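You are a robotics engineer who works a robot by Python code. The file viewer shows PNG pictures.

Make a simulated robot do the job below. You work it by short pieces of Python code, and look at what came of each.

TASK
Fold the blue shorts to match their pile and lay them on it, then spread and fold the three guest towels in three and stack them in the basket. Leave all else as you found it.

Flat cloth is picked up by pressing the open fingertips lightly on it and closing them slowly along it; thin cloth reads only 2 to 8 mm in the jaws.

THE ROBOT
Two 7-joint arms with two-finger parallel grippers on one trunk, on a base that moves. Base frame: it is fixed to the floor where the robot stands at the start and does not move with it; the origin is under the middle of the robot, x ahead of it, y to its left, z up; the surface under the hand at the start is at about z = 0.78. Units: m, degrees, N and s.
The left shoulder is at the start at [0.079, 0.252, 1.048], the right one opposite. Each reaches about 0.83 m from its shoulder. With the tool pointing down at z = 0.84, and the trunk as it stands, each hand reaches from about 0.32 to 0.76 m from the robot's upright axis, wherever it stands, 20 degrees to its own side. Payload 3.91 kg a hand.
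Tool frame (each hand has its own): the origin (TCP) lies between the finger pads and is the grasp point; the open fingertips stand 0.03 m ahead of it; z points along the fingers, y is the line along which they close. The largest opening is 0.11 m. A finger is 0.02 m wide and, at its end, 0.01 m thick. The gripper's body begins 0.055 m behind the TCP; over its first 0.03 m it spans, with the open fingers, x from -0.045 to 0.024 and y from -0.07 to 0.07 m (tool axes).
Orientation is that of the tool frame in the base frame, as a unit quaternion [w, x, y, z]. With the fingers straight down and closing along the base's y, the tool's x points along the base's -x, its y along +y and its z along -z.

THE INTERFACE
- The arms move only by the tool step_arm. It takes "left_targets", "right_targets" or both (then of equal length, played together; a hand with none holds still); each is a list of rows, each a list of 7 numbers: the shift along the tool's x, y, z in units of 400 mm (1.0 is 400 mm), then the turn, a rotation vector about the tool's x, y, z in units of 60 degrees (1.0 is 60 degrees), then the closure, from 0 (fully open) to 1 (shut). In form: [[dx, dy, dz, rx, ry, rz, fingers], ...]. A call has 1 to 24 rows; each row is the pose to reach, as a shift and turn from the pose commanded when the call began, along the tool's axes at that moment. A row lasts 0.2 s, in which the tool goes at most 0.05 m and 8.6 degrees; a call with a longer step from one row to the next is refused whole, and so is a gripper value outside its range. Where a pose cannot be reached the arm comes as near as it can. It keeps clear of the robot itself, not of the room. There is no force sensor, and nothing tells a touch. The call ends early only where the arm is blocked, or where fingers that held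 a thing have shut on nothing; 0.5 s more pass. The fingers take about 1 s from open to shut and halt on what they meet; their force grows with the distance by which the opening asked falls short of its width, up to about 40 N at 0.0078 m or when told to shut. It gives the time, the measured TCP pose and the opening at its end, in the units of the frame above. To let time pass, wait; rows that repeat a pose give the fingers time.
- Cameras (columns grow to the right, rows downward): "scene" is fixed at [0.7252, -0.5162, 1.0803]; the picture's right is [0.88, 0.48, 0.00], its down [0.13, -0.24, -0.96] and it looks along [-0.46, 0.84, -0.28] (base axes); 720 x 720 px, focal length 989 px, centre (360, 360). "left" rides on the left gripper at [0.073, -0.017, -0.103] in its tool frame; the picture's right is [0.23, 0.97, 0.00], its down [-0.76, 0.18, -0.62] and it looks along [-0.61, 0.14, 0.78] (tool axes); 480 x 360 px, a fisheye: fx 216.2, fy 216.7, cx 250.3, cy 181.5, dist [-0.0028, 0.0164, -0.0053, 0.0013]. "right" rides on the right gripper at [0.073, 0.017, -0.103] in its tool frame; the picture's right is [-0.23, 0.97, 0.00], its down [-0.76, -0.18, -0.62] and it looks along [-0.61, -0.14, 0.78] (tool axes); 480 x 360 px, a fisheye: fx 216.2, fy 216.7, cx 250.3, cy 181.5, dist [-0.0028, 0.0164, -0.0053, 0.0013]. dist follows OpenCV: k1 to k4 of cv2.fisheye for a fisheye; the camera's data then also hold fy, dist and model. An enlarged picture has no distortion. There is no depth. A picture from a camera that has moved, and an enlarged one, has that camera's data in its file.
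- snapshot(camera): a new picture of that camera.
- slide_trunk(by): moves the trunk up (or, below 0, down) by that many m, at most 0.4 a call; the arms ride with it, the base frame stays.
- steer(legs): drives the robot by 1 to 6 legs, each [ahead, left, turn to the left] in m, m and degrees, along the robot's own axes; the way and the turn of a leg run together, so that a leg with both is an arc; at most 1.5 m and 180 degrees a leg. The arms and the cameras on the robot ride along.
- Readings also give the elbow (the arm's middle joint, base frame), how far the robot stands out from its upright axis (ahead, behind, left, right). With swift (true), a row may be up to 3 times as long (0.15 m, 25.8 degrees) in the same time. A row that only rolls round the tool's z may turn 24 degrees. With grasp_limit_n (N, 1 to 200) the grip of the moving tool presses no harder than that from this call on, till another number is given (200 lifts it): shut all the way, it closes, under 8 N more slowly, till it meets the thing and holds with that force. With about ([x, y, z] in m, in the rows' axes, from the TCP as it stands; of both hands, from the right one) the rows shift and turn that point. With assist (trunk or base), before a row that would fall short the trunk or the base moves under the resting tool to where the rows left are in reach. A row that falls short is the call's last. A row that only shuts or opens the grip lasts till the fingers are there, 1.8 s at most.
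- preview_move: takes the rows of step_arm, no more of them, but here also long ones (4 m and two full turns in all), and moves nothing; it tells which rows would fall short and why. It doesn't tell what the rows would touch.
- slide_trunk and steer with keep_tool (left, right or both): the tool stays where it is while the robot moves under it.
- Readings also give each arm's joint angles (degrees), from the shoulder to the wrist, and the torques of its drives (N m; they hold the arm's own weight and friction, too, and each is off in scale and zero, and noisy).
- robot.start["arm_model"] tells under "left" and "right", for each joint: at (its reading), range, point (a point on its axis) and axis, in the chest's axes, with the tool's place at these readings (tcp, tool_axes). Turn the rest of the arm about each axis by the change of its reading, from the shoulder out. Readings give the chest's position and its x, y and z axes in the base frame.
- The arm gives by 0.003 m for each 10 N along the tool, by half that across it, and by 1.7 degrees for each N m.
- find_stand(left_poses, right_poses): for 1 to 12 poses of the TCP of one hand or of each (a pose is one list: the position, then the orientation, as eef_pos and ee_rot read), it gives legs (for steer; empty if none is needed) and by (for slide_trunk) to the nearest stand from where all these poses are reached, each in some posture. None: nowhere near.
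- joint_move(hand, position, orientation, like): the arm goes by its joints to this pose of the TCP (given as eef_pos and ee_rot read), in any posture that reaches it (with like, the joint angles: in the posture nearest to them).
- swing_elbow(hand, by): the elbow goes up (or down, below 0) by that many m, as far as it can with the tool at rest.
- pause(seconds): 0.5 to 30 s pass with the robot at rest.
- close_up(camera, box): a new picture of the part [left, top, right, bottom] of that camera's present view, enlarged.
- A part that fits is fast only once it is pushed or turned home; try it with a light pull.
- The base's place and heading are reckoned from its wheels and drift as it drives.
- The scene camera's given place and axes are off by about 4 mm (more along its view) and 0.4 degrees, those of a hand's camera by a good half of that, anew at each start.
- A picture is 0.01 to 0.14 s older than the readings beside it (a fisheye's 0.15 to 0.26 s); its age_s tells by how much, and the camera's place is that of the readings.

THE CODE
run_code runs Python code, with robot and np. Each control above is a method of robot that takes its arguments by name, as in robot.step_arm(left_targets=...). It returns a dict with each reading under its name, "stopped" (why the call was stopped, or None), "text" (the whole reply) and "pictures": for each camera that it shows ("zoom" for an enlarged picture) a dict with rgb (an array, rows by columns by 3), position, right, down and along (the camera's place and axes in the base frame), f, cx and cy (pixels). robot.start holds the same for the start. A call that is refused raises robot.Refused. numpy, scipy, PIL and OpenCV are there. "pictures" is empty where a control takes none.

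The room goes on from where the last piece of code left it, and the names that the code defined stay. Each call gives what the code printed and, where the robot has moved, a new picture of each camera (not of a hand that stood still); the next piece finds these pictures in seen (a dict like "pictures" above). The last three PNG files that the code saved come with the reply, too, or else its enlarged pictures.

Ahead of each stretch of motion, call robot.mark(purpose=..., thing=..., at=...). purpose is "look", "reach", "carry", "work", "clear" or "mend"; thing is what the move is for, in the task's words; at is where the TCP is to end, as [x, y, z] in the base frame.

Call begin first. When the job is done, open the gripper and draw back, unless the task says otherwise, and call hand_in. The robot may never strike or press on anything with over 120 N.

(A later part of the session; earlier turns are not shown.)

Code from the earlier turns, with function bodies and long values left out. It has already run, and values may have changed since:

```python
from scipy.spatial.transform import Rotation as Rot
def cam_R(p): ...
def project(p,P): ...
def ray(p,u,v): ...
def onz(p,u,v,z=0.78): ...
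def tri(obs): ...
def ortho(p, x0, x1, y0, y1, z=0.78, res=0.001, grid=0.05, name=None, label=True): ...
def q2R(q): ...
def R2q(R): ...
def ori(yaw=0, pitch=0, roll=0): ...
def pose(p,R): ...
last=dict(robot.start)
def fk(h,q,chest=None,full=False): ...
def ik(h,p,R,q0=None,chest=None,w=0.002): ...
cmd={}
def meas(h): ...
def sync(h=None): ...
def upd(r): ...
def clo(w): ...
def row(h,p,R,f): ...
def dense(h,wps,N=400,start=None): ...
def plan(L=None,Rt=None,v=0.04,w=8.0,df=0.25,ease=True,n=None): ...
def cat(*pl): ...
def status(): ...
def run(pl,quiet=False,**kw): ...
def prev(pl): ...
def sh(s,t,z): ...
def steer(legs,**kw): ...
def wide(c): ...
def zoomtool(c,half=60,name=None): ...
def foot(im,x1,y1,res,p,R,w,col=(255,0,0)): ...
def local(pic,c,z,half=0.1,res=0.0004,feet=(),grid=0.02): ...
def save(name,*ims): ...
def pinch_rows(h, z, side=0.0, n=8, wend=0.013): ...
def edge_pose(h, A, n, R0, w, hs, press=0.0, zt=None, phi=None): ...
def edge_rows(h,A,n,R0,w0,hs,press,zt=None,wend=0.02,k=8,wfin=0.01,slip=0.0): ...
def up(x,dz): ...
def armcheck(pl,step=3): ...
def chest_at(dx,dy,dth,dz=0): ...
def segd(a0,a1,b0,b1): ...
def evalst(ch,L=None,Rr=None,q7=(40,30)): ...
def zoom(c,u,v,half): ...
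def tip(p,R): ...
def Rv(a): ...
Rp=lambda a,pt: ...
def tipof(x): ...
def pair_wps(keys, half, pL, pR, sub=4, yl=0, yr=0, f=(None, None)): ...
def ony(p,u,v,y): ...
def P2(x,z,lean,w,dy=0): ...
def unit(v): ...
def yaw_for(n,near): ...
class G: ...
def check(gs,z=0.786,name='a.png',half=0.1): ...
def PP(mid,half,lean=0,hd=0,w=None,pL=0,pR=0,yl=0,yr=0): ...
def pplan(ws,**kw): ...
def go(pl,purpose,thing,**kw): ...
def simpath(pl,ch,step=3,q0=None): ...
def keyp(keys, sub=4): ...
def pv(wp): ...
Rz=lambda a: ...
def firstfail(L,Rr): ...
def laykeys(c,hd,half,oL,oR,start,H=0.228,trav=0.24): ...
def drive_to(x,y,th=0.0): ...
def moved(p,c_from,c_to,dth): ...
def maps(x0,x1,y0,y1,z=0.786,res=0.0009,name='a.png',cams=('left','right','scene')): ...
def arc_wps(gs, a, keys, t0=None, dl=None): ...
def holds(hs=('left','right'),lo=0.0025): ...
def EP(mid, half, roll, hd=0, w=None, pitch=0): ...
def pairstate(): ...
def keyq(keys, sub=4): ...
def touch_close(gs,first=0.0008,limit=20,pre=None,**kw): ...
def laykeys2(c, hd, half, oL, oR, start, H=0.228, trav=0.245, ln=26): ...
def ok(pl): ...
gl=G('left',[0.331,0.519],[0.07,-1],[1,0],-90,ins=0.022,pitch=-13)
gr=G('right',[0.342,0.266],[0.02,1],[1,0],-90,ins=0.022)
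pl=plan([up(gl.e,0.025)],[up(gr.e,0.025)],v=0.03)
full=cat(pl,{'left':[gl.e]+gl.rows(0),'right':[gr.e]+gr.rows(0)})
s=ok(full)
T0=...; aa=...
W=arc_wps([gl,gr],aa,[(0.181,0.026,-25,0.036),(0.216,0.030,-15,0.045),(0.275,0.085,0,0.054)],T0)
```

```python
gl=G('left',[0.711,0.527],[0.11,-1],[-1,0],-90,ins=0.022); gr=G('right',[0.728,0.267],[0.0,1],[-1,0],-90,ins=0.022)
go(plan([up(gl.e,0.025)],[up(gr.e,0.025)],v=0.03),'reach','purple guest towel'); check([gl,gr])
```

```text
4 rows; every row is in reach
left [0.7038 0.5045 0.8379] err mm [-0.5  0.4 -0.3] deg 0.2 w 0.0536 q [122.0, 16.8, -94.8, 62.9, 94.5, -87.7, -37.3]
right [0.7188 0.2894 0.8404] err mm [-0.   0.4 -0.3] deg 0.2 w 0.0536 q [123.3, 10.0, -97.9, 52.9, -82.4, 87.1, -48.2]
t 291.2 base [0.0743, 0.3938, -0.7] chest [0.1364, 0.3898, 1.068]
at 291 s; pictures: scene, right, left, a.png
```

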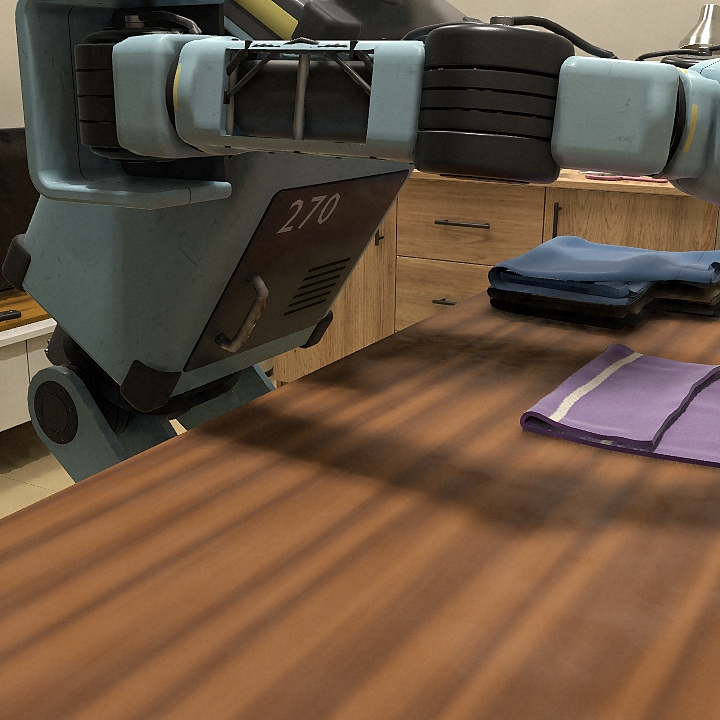

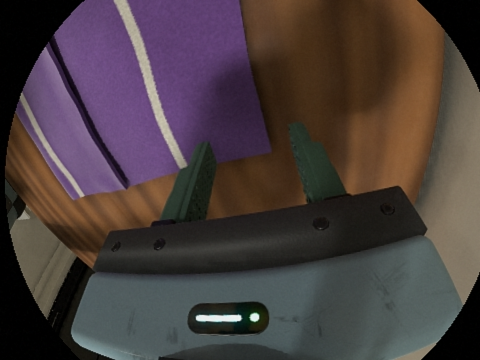

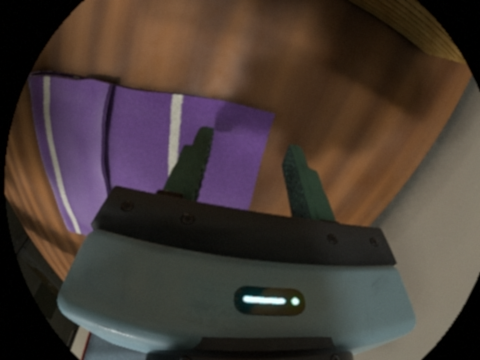

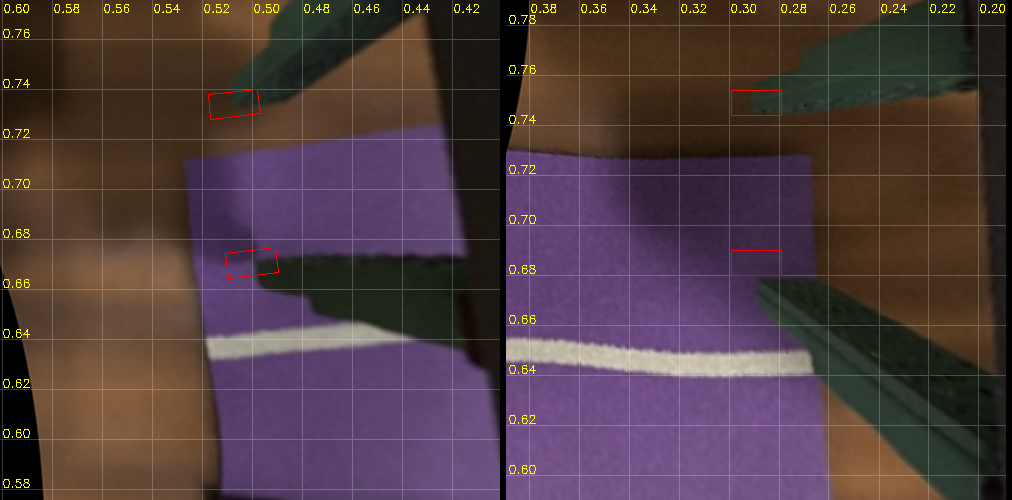

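```python
robot.mark(purpose='reach',thing='purple guest towel',at=[float(x) for x in gl.e[0]])
touch_close([gl,gr],first=0.0008)
if holds():
    aa=unit([-1,-0.07]); T0={h:tipof(cmd[h]) for h in cmd}; DL={'left':[0.008,-0.001],'right':[-0.009,0.001]}
    gl.R0=ori(-88)
    W=arc_wps([gl,gr],aa,[(0.012,0.048,4),(0.074,0.096,-8),(0.143,0.076,-21),(0.181,0.032,-29)],T0,DL)
    go(plan(W['left'],W['right'],v=0.024,w=6),'work','purple guest towel')
```

```text
left give mm 1.1 press 0.7
right give mm 1.5 press 0.3
left [0.6866 0.5026 0.8147] err mm [-0.   0.4  2.7] deg 0.3 w 0.0078 q [119.5, 16.6, -95.2, 62.1, 97.3, -88.6, -38.3]
right [0.7004 0.2896 0.8164] err mm [-0.7  0.6  1.5] deg 0.2 w 0.0059 q [120.6, 9.7, -97.7, 52.1, -80.6, 89.1, -48.6]
t 294.5 base [0.0743, 0.3938, -0.7] chest [0.1359, 0.3897, 1.0684]
13 rows; every row is in reach
left [0.4951 0.4884 0.8402] err mm [ 0.1  1.4 -0. ] deg 0.3 w 0.0046 q [127.6, 29.5, -105.8, 135.5, 56.5, -88.5, 21.6]
right [0.4918 0.2768 0.8428] err mm [-0.6  0.5  0.1] deg 0.1 w 0.0046 q [129.2, 34.0, -107.3, 138.1, -125.3, 82.9, 18.7]
t 297.8 base [0.0744, 0.3938, -0.7] chest [0.1367, 0.3901, 1.0682]
at 298 s; pictures: scene, right, left
```

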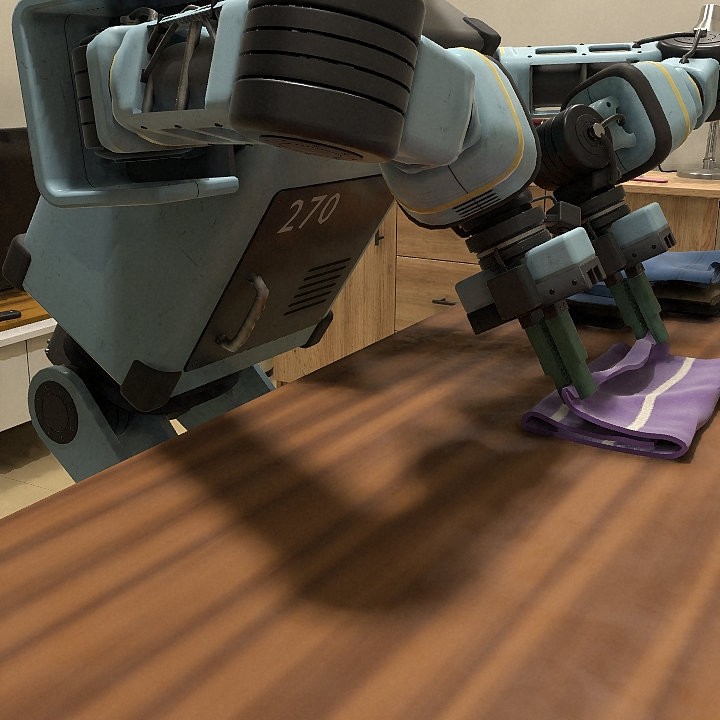

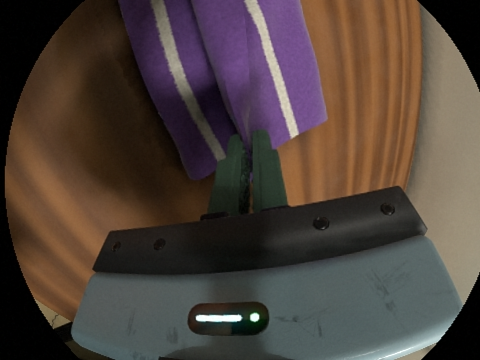

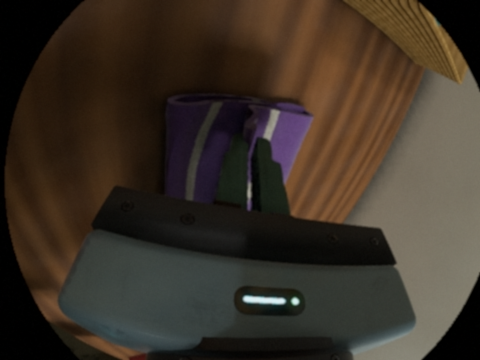

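```python
W=arc_wps([gl,gr],aa,[(0.198,0.036,-24,0.036),(0.231,0.042,-13,0.045),(0.22,0.085,-6,0.055)],T0,DL)
W['left'].append(([0.525,0.51,0.895],ori(0),clo(0.058))); W['right'].append(([0.527,0.258,0.895],ori(0),clo(0.058)))
go(plan(W['left'],W['right'],v=0.025,w=8.3,df=0.17),'clear','purple guest towel')
maps(0.38,0.70,0.18,0.6,z=0.795,res=0.0008)
```

```text
18 rows; every row is in reach
left [0.5256 0.5106 0.8955] err mm [0.6 0.6 0.5] deg 0.4 w 0.0576 q [131.3, 35.3, -95.1, 115.2, 96.5, -87.0, 80.2]
right [0.5272 0.2577 0.8945] err mm [ 0.2 -0.3 -0.5] deg 0.3 w 0.0578 q [131.0, 36.0, -95.0, 114.8, -83.8, 87.1, -102.3]
t 301.9 base [0.0744, 0.3938, -0.7] chest [0.1366, 0.39, 1.0681]
at 302 s; pictures: scene, right, left, a.png
```

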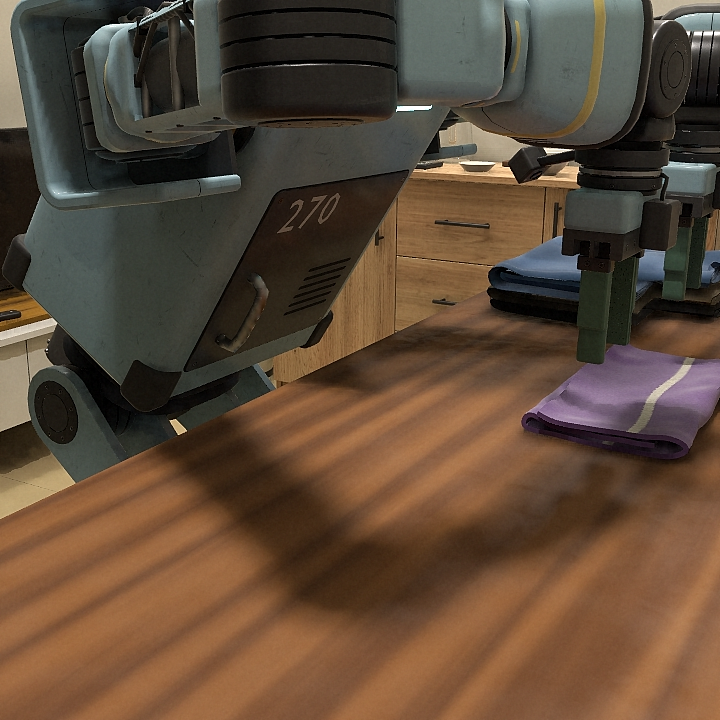

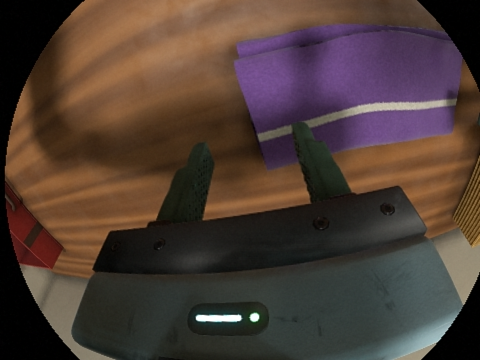

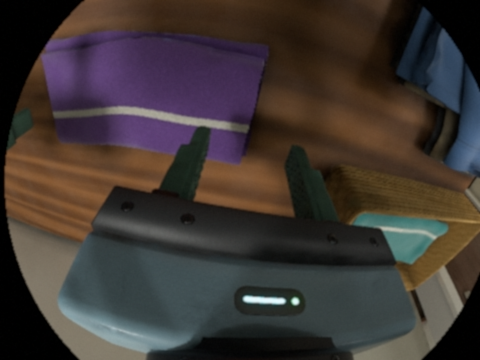

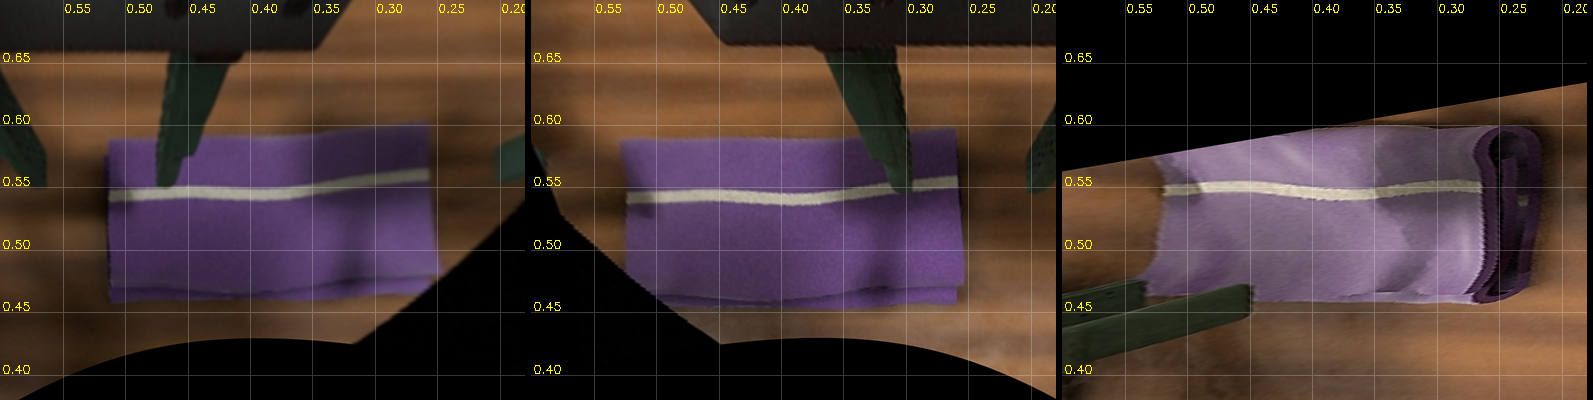

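```python
r=robot.close_up(camera='scene',box=[500,300,720,520])
import inspect
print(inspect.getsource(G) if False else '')
print(last['text'][:600] if 'text' in last else last.keys())
```

```text
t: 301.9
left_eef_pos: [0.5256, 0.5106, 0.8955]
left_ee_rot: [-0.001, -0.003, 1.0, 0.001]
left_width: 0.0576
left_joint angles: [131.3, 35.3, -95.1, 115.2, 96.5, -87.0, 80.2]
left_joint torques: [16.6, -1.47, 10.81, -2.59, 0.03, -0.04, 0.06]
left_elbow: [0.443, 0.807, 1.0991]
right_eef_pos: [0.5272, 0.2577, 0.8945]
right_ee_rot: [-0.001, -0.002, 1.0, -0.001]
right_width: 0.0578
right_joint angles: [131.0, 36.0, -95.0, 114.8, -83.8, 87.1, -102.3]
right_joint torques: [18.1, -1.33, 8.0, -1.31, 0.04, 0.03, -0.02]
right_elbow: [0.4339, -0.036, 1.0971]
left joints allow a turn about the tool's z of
at 302 s; pictures: 435_zoom.png
```

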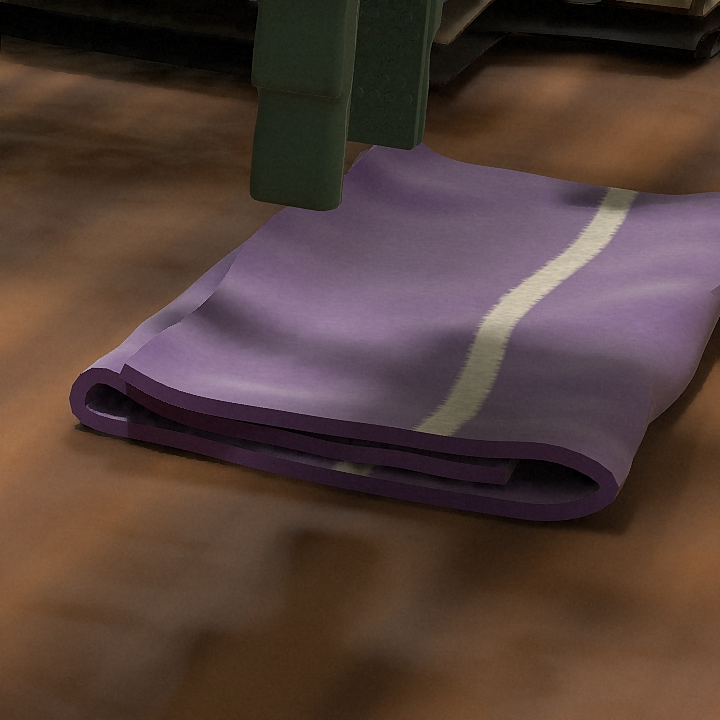

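```python
gl=G('left',[0.523,0.514],[1,0],[0,-1],0,ins=0.0,depth=0.04,w0=0.058,hs=0.010)
gr=G('right',[0.528,0.258],[1,0],[0,1],0,ins=0.0,depth=0.04,w0=0.058,hs=0.010)
robot.mark(purpose='reach',thing='purple guest towel',at=[0.523,0.50,0.812])
touch_close([gl,gr],first=0.0007,pre=0.035,wend=0.024,wfin=0.016,slip=0.0)
print(last['left_width'],last['right_width'],holds(lo=0.009))
```

```text
left give mm 1.5 press 0.2
right give mm 1.1 press 0.6
left [0.5232 0.4914 0.8181] err mm [0.2 0.9 3.6] deg 0.2 w 0.0122 q [117.8, 41.5, -95.1, 117.3, 87.2, -67.7, 75.7]
right [0.5278 0.2814 0.8195] err mm [-0.2 -0.1  2.9] deg 0.2 w 0.0129 q [118.1, 41.2, -95.0, 115.8, -91.6, 67.6, -106.7]
t 306.2 base [0.0744, 0.3938, -0.7] chest [0.1357, 0.3897, 1.0685]
0.0122 0.0129 True
at 306 s; pictures: scene, right, left
```

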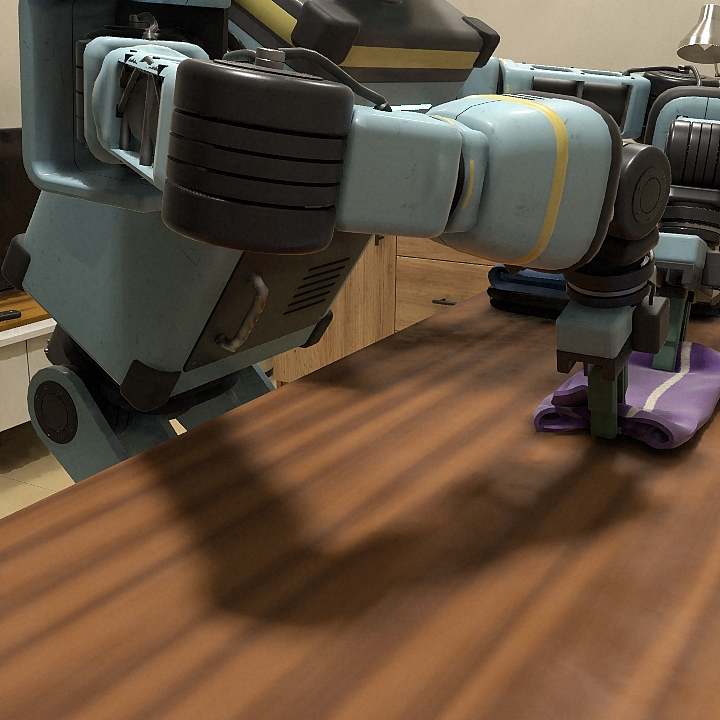

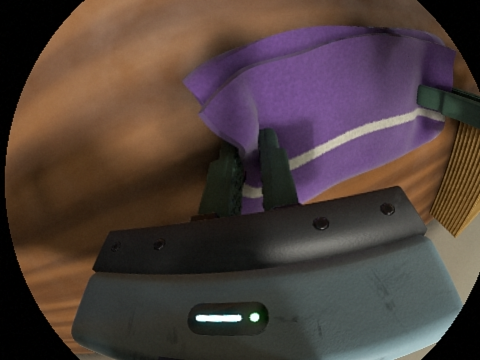

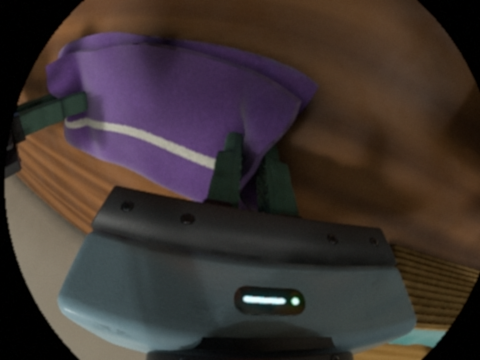

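```python
M,half,hd0=pairstate(); print(M,half,hd0)
bx,by=0.0744,0.3938
go(pplan([EP(M+[0.005,0,0.05],half,16,hd0),EP([0.61,by-0.003,0.93],half,12,0,pitch=3),EP([bx+0.65,by-0.005,0.975],half,8,0,pitch=6)],v=0.035),'carry','purple guest towel')
print(last['left_width'],last['right_width'],holds(lo=0.009))
```

```text
[0.5255     0.386      0.78688793] 0.09567882072495153 1.497256672506386
10 rows; every row is in reach
left [0.7216 0.4888 1.0047] err mm [0.3 0.1 0.2] deg 0.4 w 0.0104 q [135.1, 18.1, -87.4, 63.1, 99.4, -90.9, 46.1]
right [0.7212 0.2894 1.0036] err mm [-0.1  0.5 -0.9] deg 0.3 w 0.0118 q [135.2, 16.5, -87.9, 61.5, -80.4, 91.0, -134.8]
t 309.3 base [0.0744, 0.3938, -0.7] chest [0.1363, 0.3899, 1.0677]
0.0104 0.0118 True
at 309 s; pictures: scene, right, left
```

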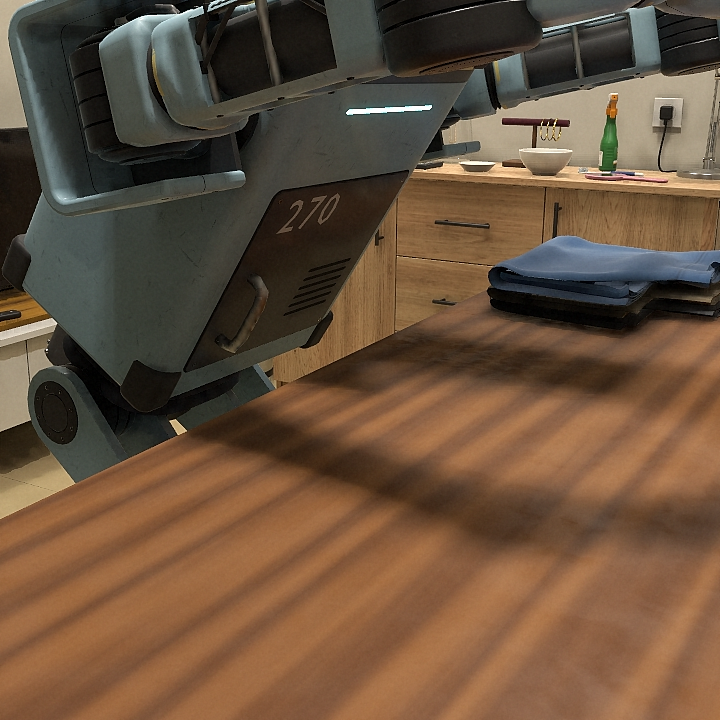

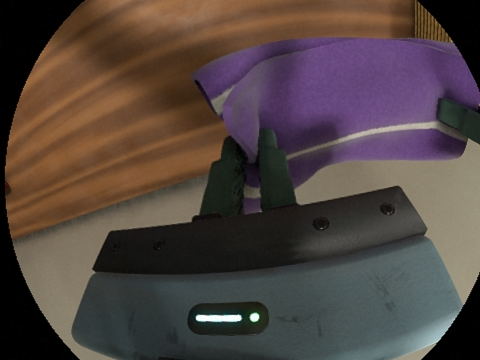

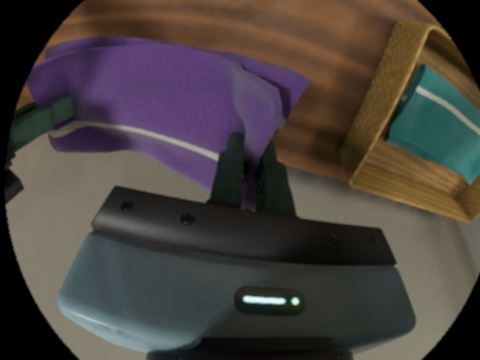

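```python
im=ortho(seen['left'],0.5,0.9,0.55,1.05,z=0.868)
save('a.png',im)
for k in last:
    if 'out' in k or 'base' in k: print(k,last[k])
```

```text
stands out [0.69, 0.31, 0.4, 0.39]
left joints allow a turn about the tool's z of [210.0, -130.0]
right joints allow a turn about the tool's z of [310.0, -30.0]
at 309 s; pictures: a.png
```

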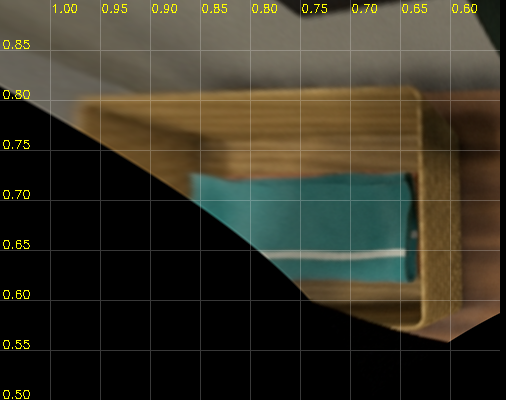

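```python
robot.mark(purpose='carry',thing='purple guest towel',at=[0.63,0.855,1.005])
r=steer([[-0.08,0.10,0],[-0.019,0.265,0]])
print(last['left_width'],last['right_width'],holds(lo=0.009))
pl_=robot.snapshot(camera='left')['pictures']['left']; pr_=robot.snapshot(camera='right')['pictures']['right']
save('a.png',ortho(pl_,0.5,0.9,0.55,1.05,z=0.868),ortho(pr_,0.5,0.9,0.55,1.05,z=0.868))
```

```text
left [0.6297 0.8442 1.0045] err mm [0. 0. 0.] deg 0.0 w 0.0104 q [135.2, 18.0, -87.6, 63.2, 99.1, -91.0, 46.2]
right [0.6294 0.6451 1.0038] err mm [0. 0. 0.] deg 0.0 w 0.0118 q [135.2, 16.5, -87.9, 61.5, -80.4, 91.0, -134.8]
t 313.6 base [-0.0162, 0.7426, -0.3] chest [0.0447, 0.7447, 1.0676]
0.0104 0.0118 True
at 314 s; pictures: scene, right, left, a.png
```

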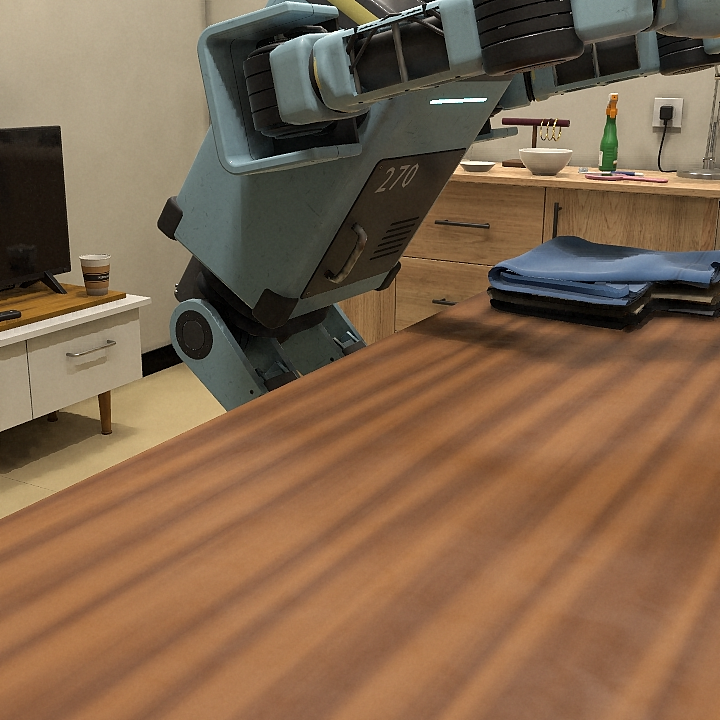

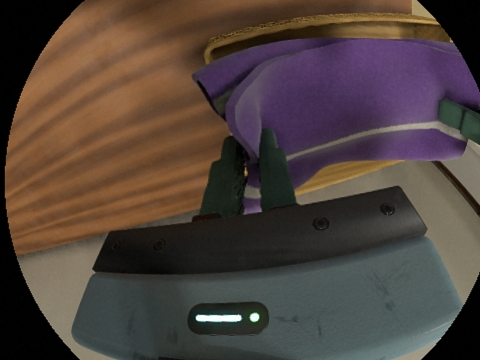

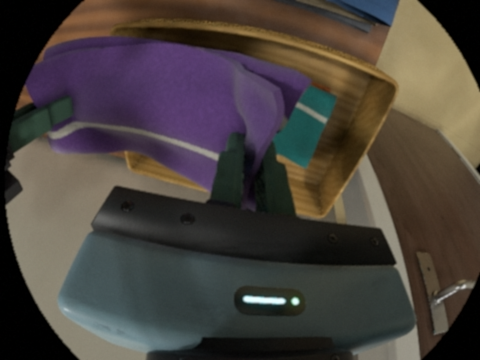

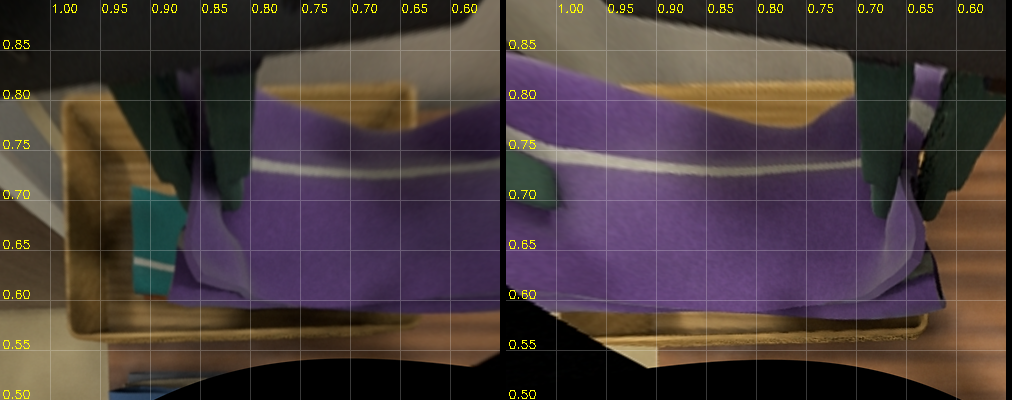

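```python
save('a.png',ortho(pl_,0.55,0.85,0.8,1.02,z=0.822,res=0.0005))
M,half,hd0=pairstate(); print(M,half,hd0)
BC=(0.679,0.810)
pl1=pplan([EP([0.668,0.80,0.955],half,8,0,pitch=8),EP([*BC,0.90],half,7,0,pitch=9),EP([*BC,0.846],half,7,0,pitch=9)],v=0.025)
print(prev(pl1))
```

```text
[0.632582   0.74468281 0.97460453] 0.09532331206381288 -0.12866711196402086
9 rows; every row is in reach
{'stopped': None, 'text': 'every row is in reach', 'every row is in reach': '', 'pictures': {}}
at 314 s; pictures: scene, a.png
```

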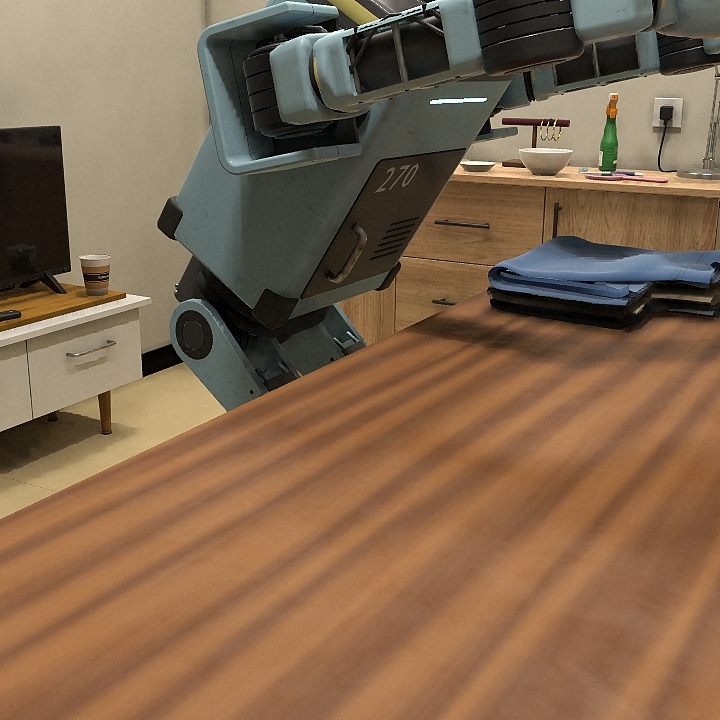

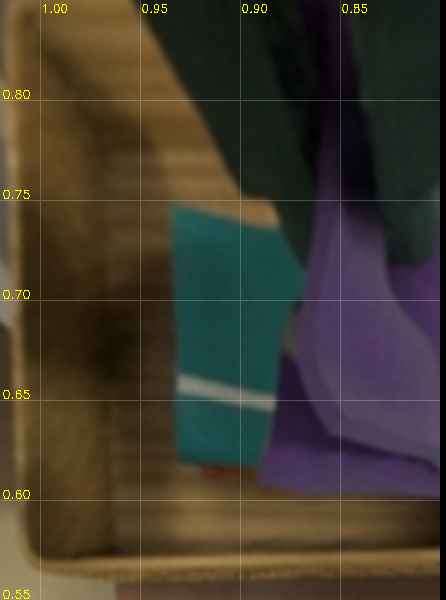

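```python
BC=(0.679,0.807)
go(pplan([EP([0.668,0.798,0.955],half,8,0,pitch=8),EP([*BC,0.90],half,7,0,pitch=9),EP([*BC,0.846],half,7,0,pitch=9)],v=0.025),'carry','purple guest towel')
print(last['left_width'],last['right_width'])
maps(0.52,0.86,0.6,1.02,z=0.84,res=0.0008,cams=('left','right'))
```

```text
9 rows; every row is in reach
left [0.6749 0.9059 0.8755] err mm [ 0.6 -0.1  0.1] deg 0.2 w 0.0103 q [123.1, 22.1, -90.3, 59.2, 90.7, -78.9, 36.6]
right [0.6743 0.7074 0.8751] err mm [-0.  -0.6 -0.3] deg 0.2 w 0.0118 q [123.8, 2.8, -92.4, 44.5, -88.1, 77.8, -139.2]
t 315.9 base [-0.0162, 0.7428, -0.3] chest [0.0446, 0.7442, 1.0683]
0.0103 0.0118
at 316 s; pictures: scene, right, left, a.png
```

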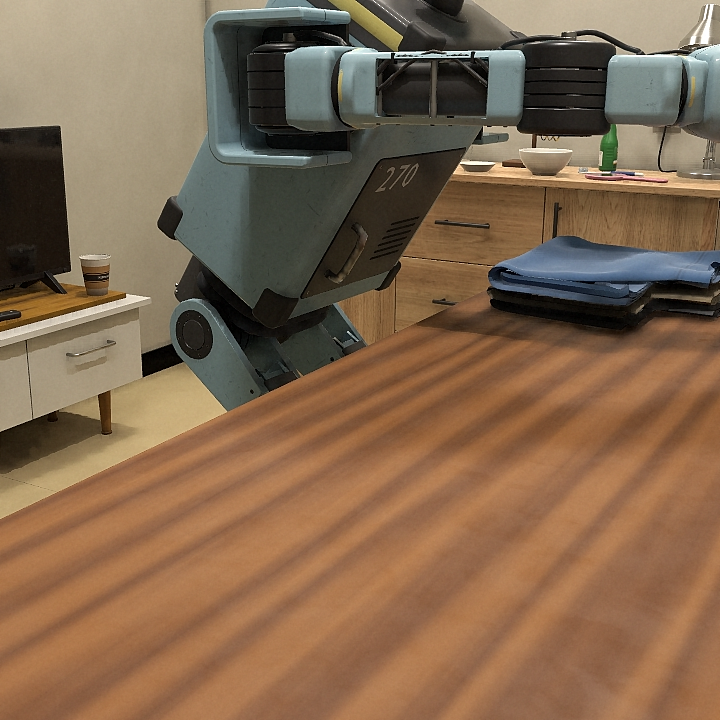

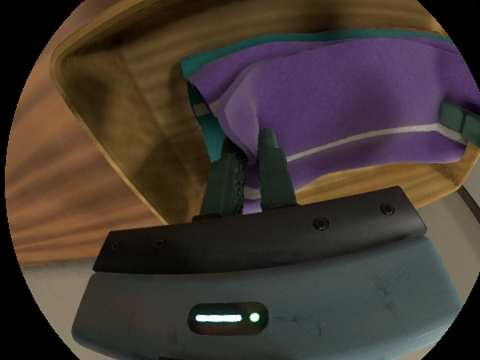

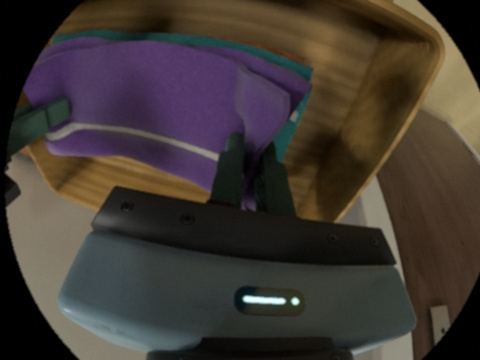

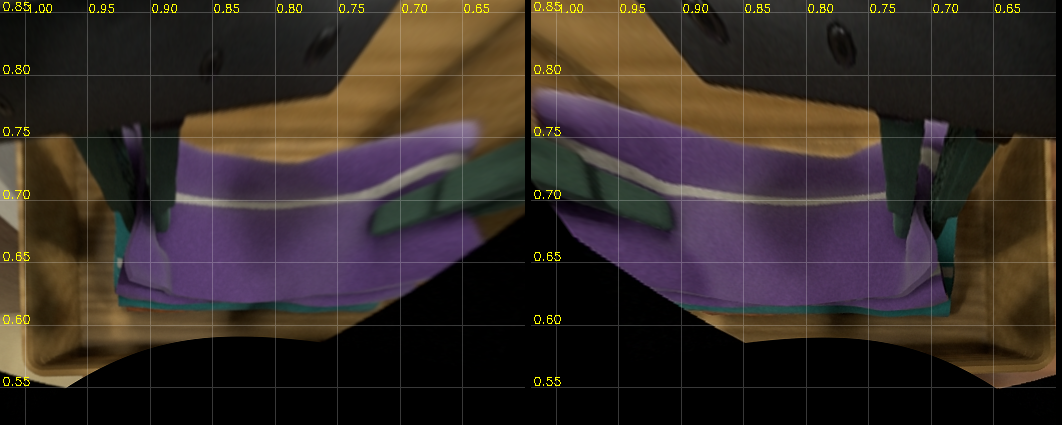

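```python
z=0.846
go(pplan([EP([*BC,z],half+0.017,5,0,w=0.046,pitch=9),EP([*BC,z+0.04],half+0.024,2,0,w=0.05,pitch=9),EP([0.66,0.79,0.98],half+0.022,0,0,w=0.056,pitch=6)],v=0.03,df=0.15),'clear','purple guest towel')
maps(0.52,0.86,0.6,1.02,z=0.84,res=0.0008,cams=('left','right'))
```

```text
9 rows; every row is in reach
left [0.6566 0.9069 1.0103] err mm [-0.3 -0.4  0.5] deg 0.2 w 0.0549 q [136.2, 17.8, -89.7, 54.3, 94.3, -96.3, 37.0]
right [0.6566 0.6722 1.0098] err mm [-0.3 -0.5 -0. ] deg 0.3 w 0.0549 q [136.5, 2.2, -90.7, 40.4, -84.3, 95.9, -141.7]
t 318.1 base [-0.0162, 0.7427, -0.3] chest [0.0444, 0.7442, 1.0687]
at 318 s; pictures: scene, right, left, a.png
```

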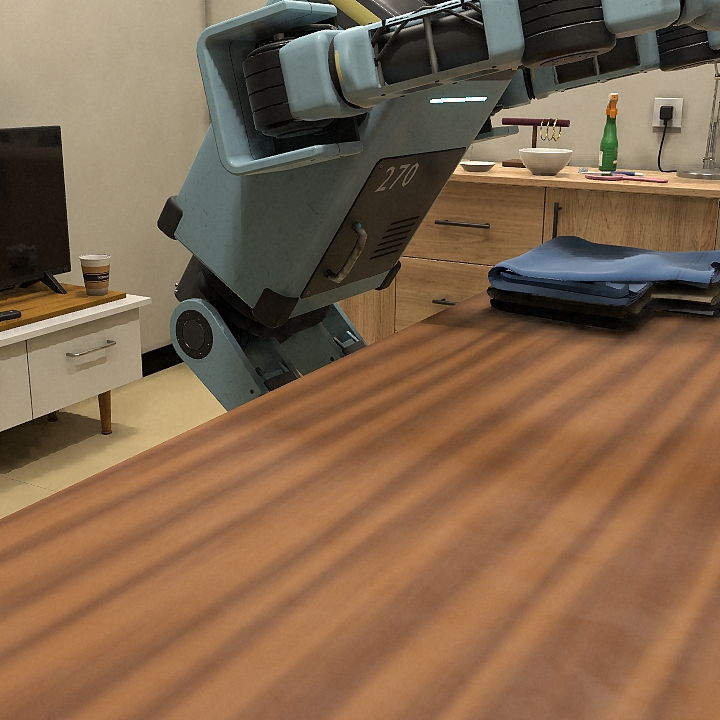

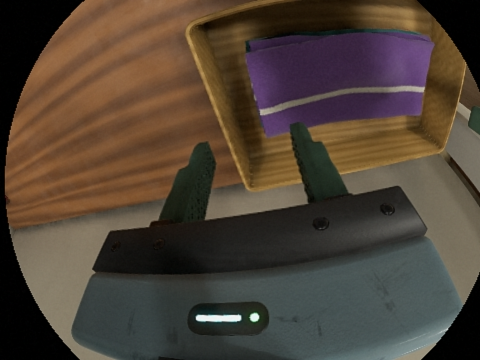

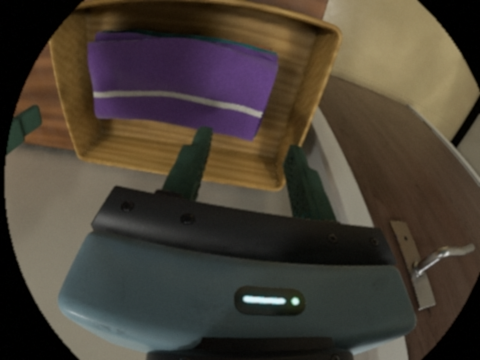

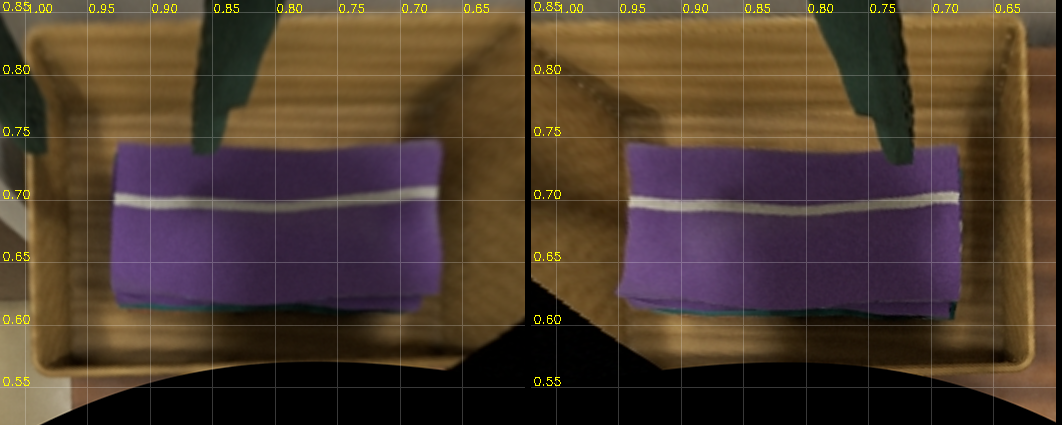

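```python
pl2=plan([([0.44,0.93,1.01],ori(0),0.0)],[([0.44,0.60,1.01],ori(0),0.0)],v=0.04,w=8,df=0.15)
go(pl2,'clear','guest towels in the basket')
maps(0.18,0.86,0.52,1.06,z=0.845,res=0.0011,cams=('left','right'))
r=robot.close_up(camera='scene',box=[470,170,720,420])
```

```text
7 rows; every row is in reach
left [0.4402 0.9307 1.01  ] err mm [0.2 0.7 0. ] deg 0.5 w 0.11 q [140.9, 44.1, -87.0, 112.3, 107.9, -99.3, 70.2]
right [0.44   0.6002 1.0098] err mm [ 0.   0.2 -0.2] deg 0.3 w 0.1098 q [140.3, 36.5, -86.4, 109.4, -71.9, 98.4, -105.6]
t 319.9 base [-0.0162, 0.7428, -0.3] chest [0.0448, 0.7443, 1.068]
at 320 s; pictures: scene, right, left, a.png
```

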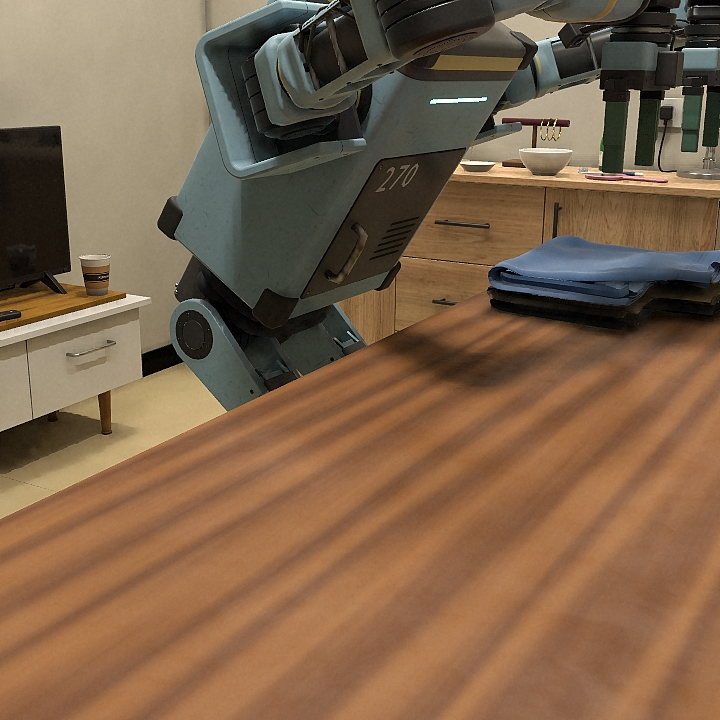

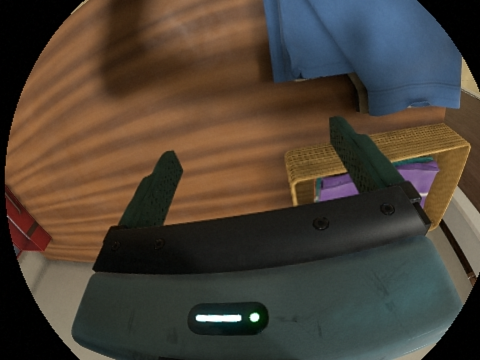

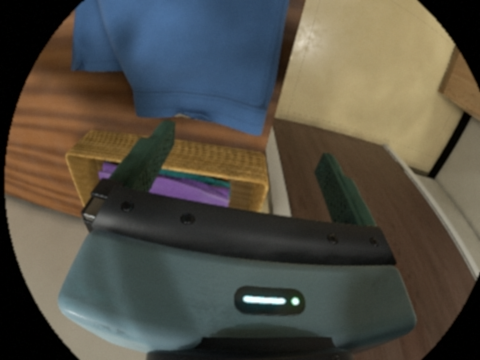

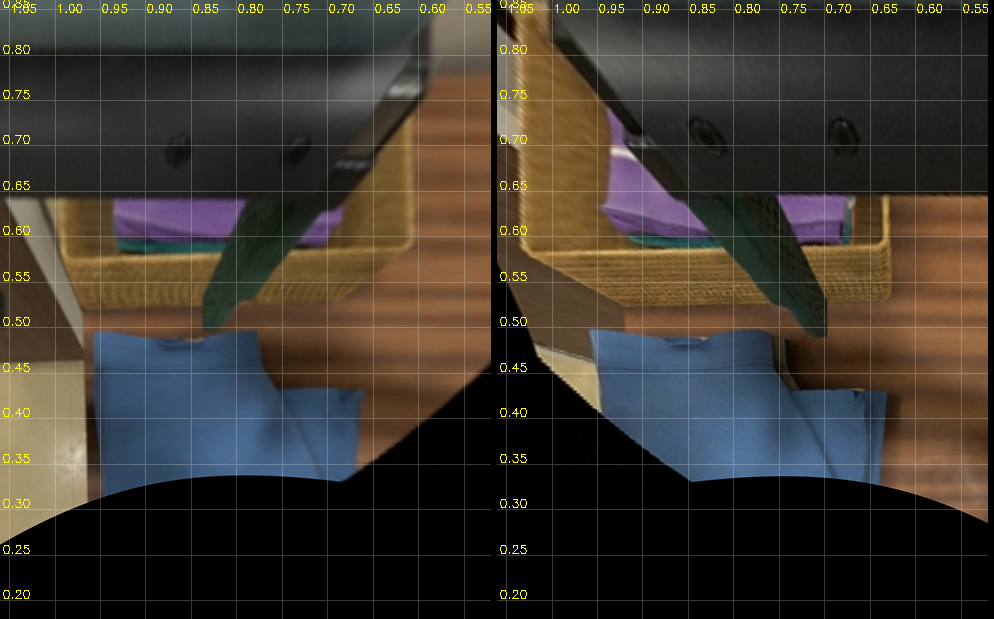

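```python
r=robot.close_up(camera='scene',box=[470,170,720,420])
r2=robot.close_up(camera='right',box=[260,0,480,220])
```

```text
at 320 s; pictures: 464_zoom.png, 465_zoom.png
```

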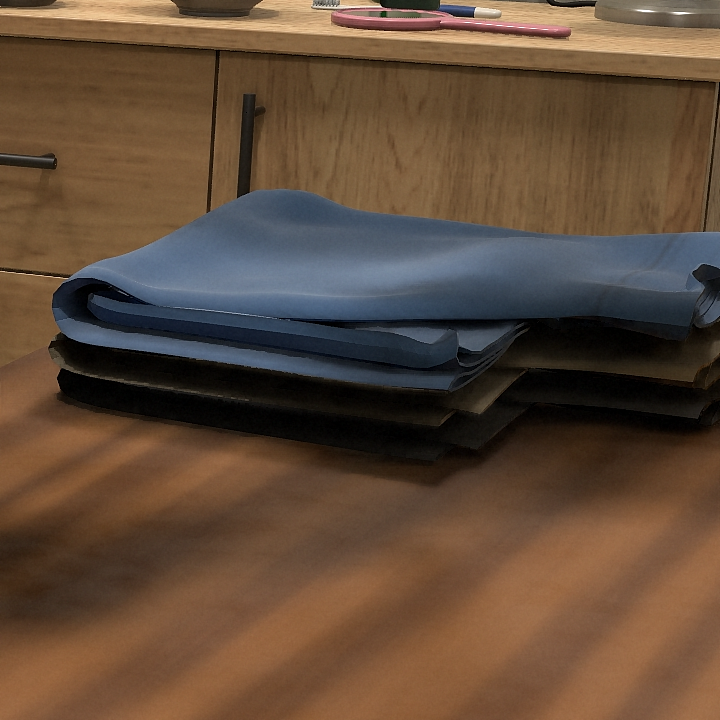

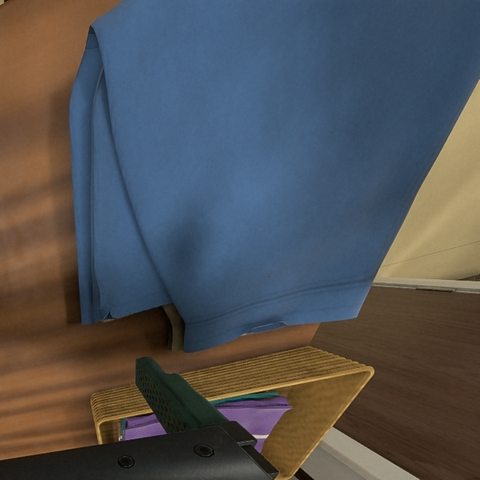

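Request:
hand_in()

```text
Handed in.
```

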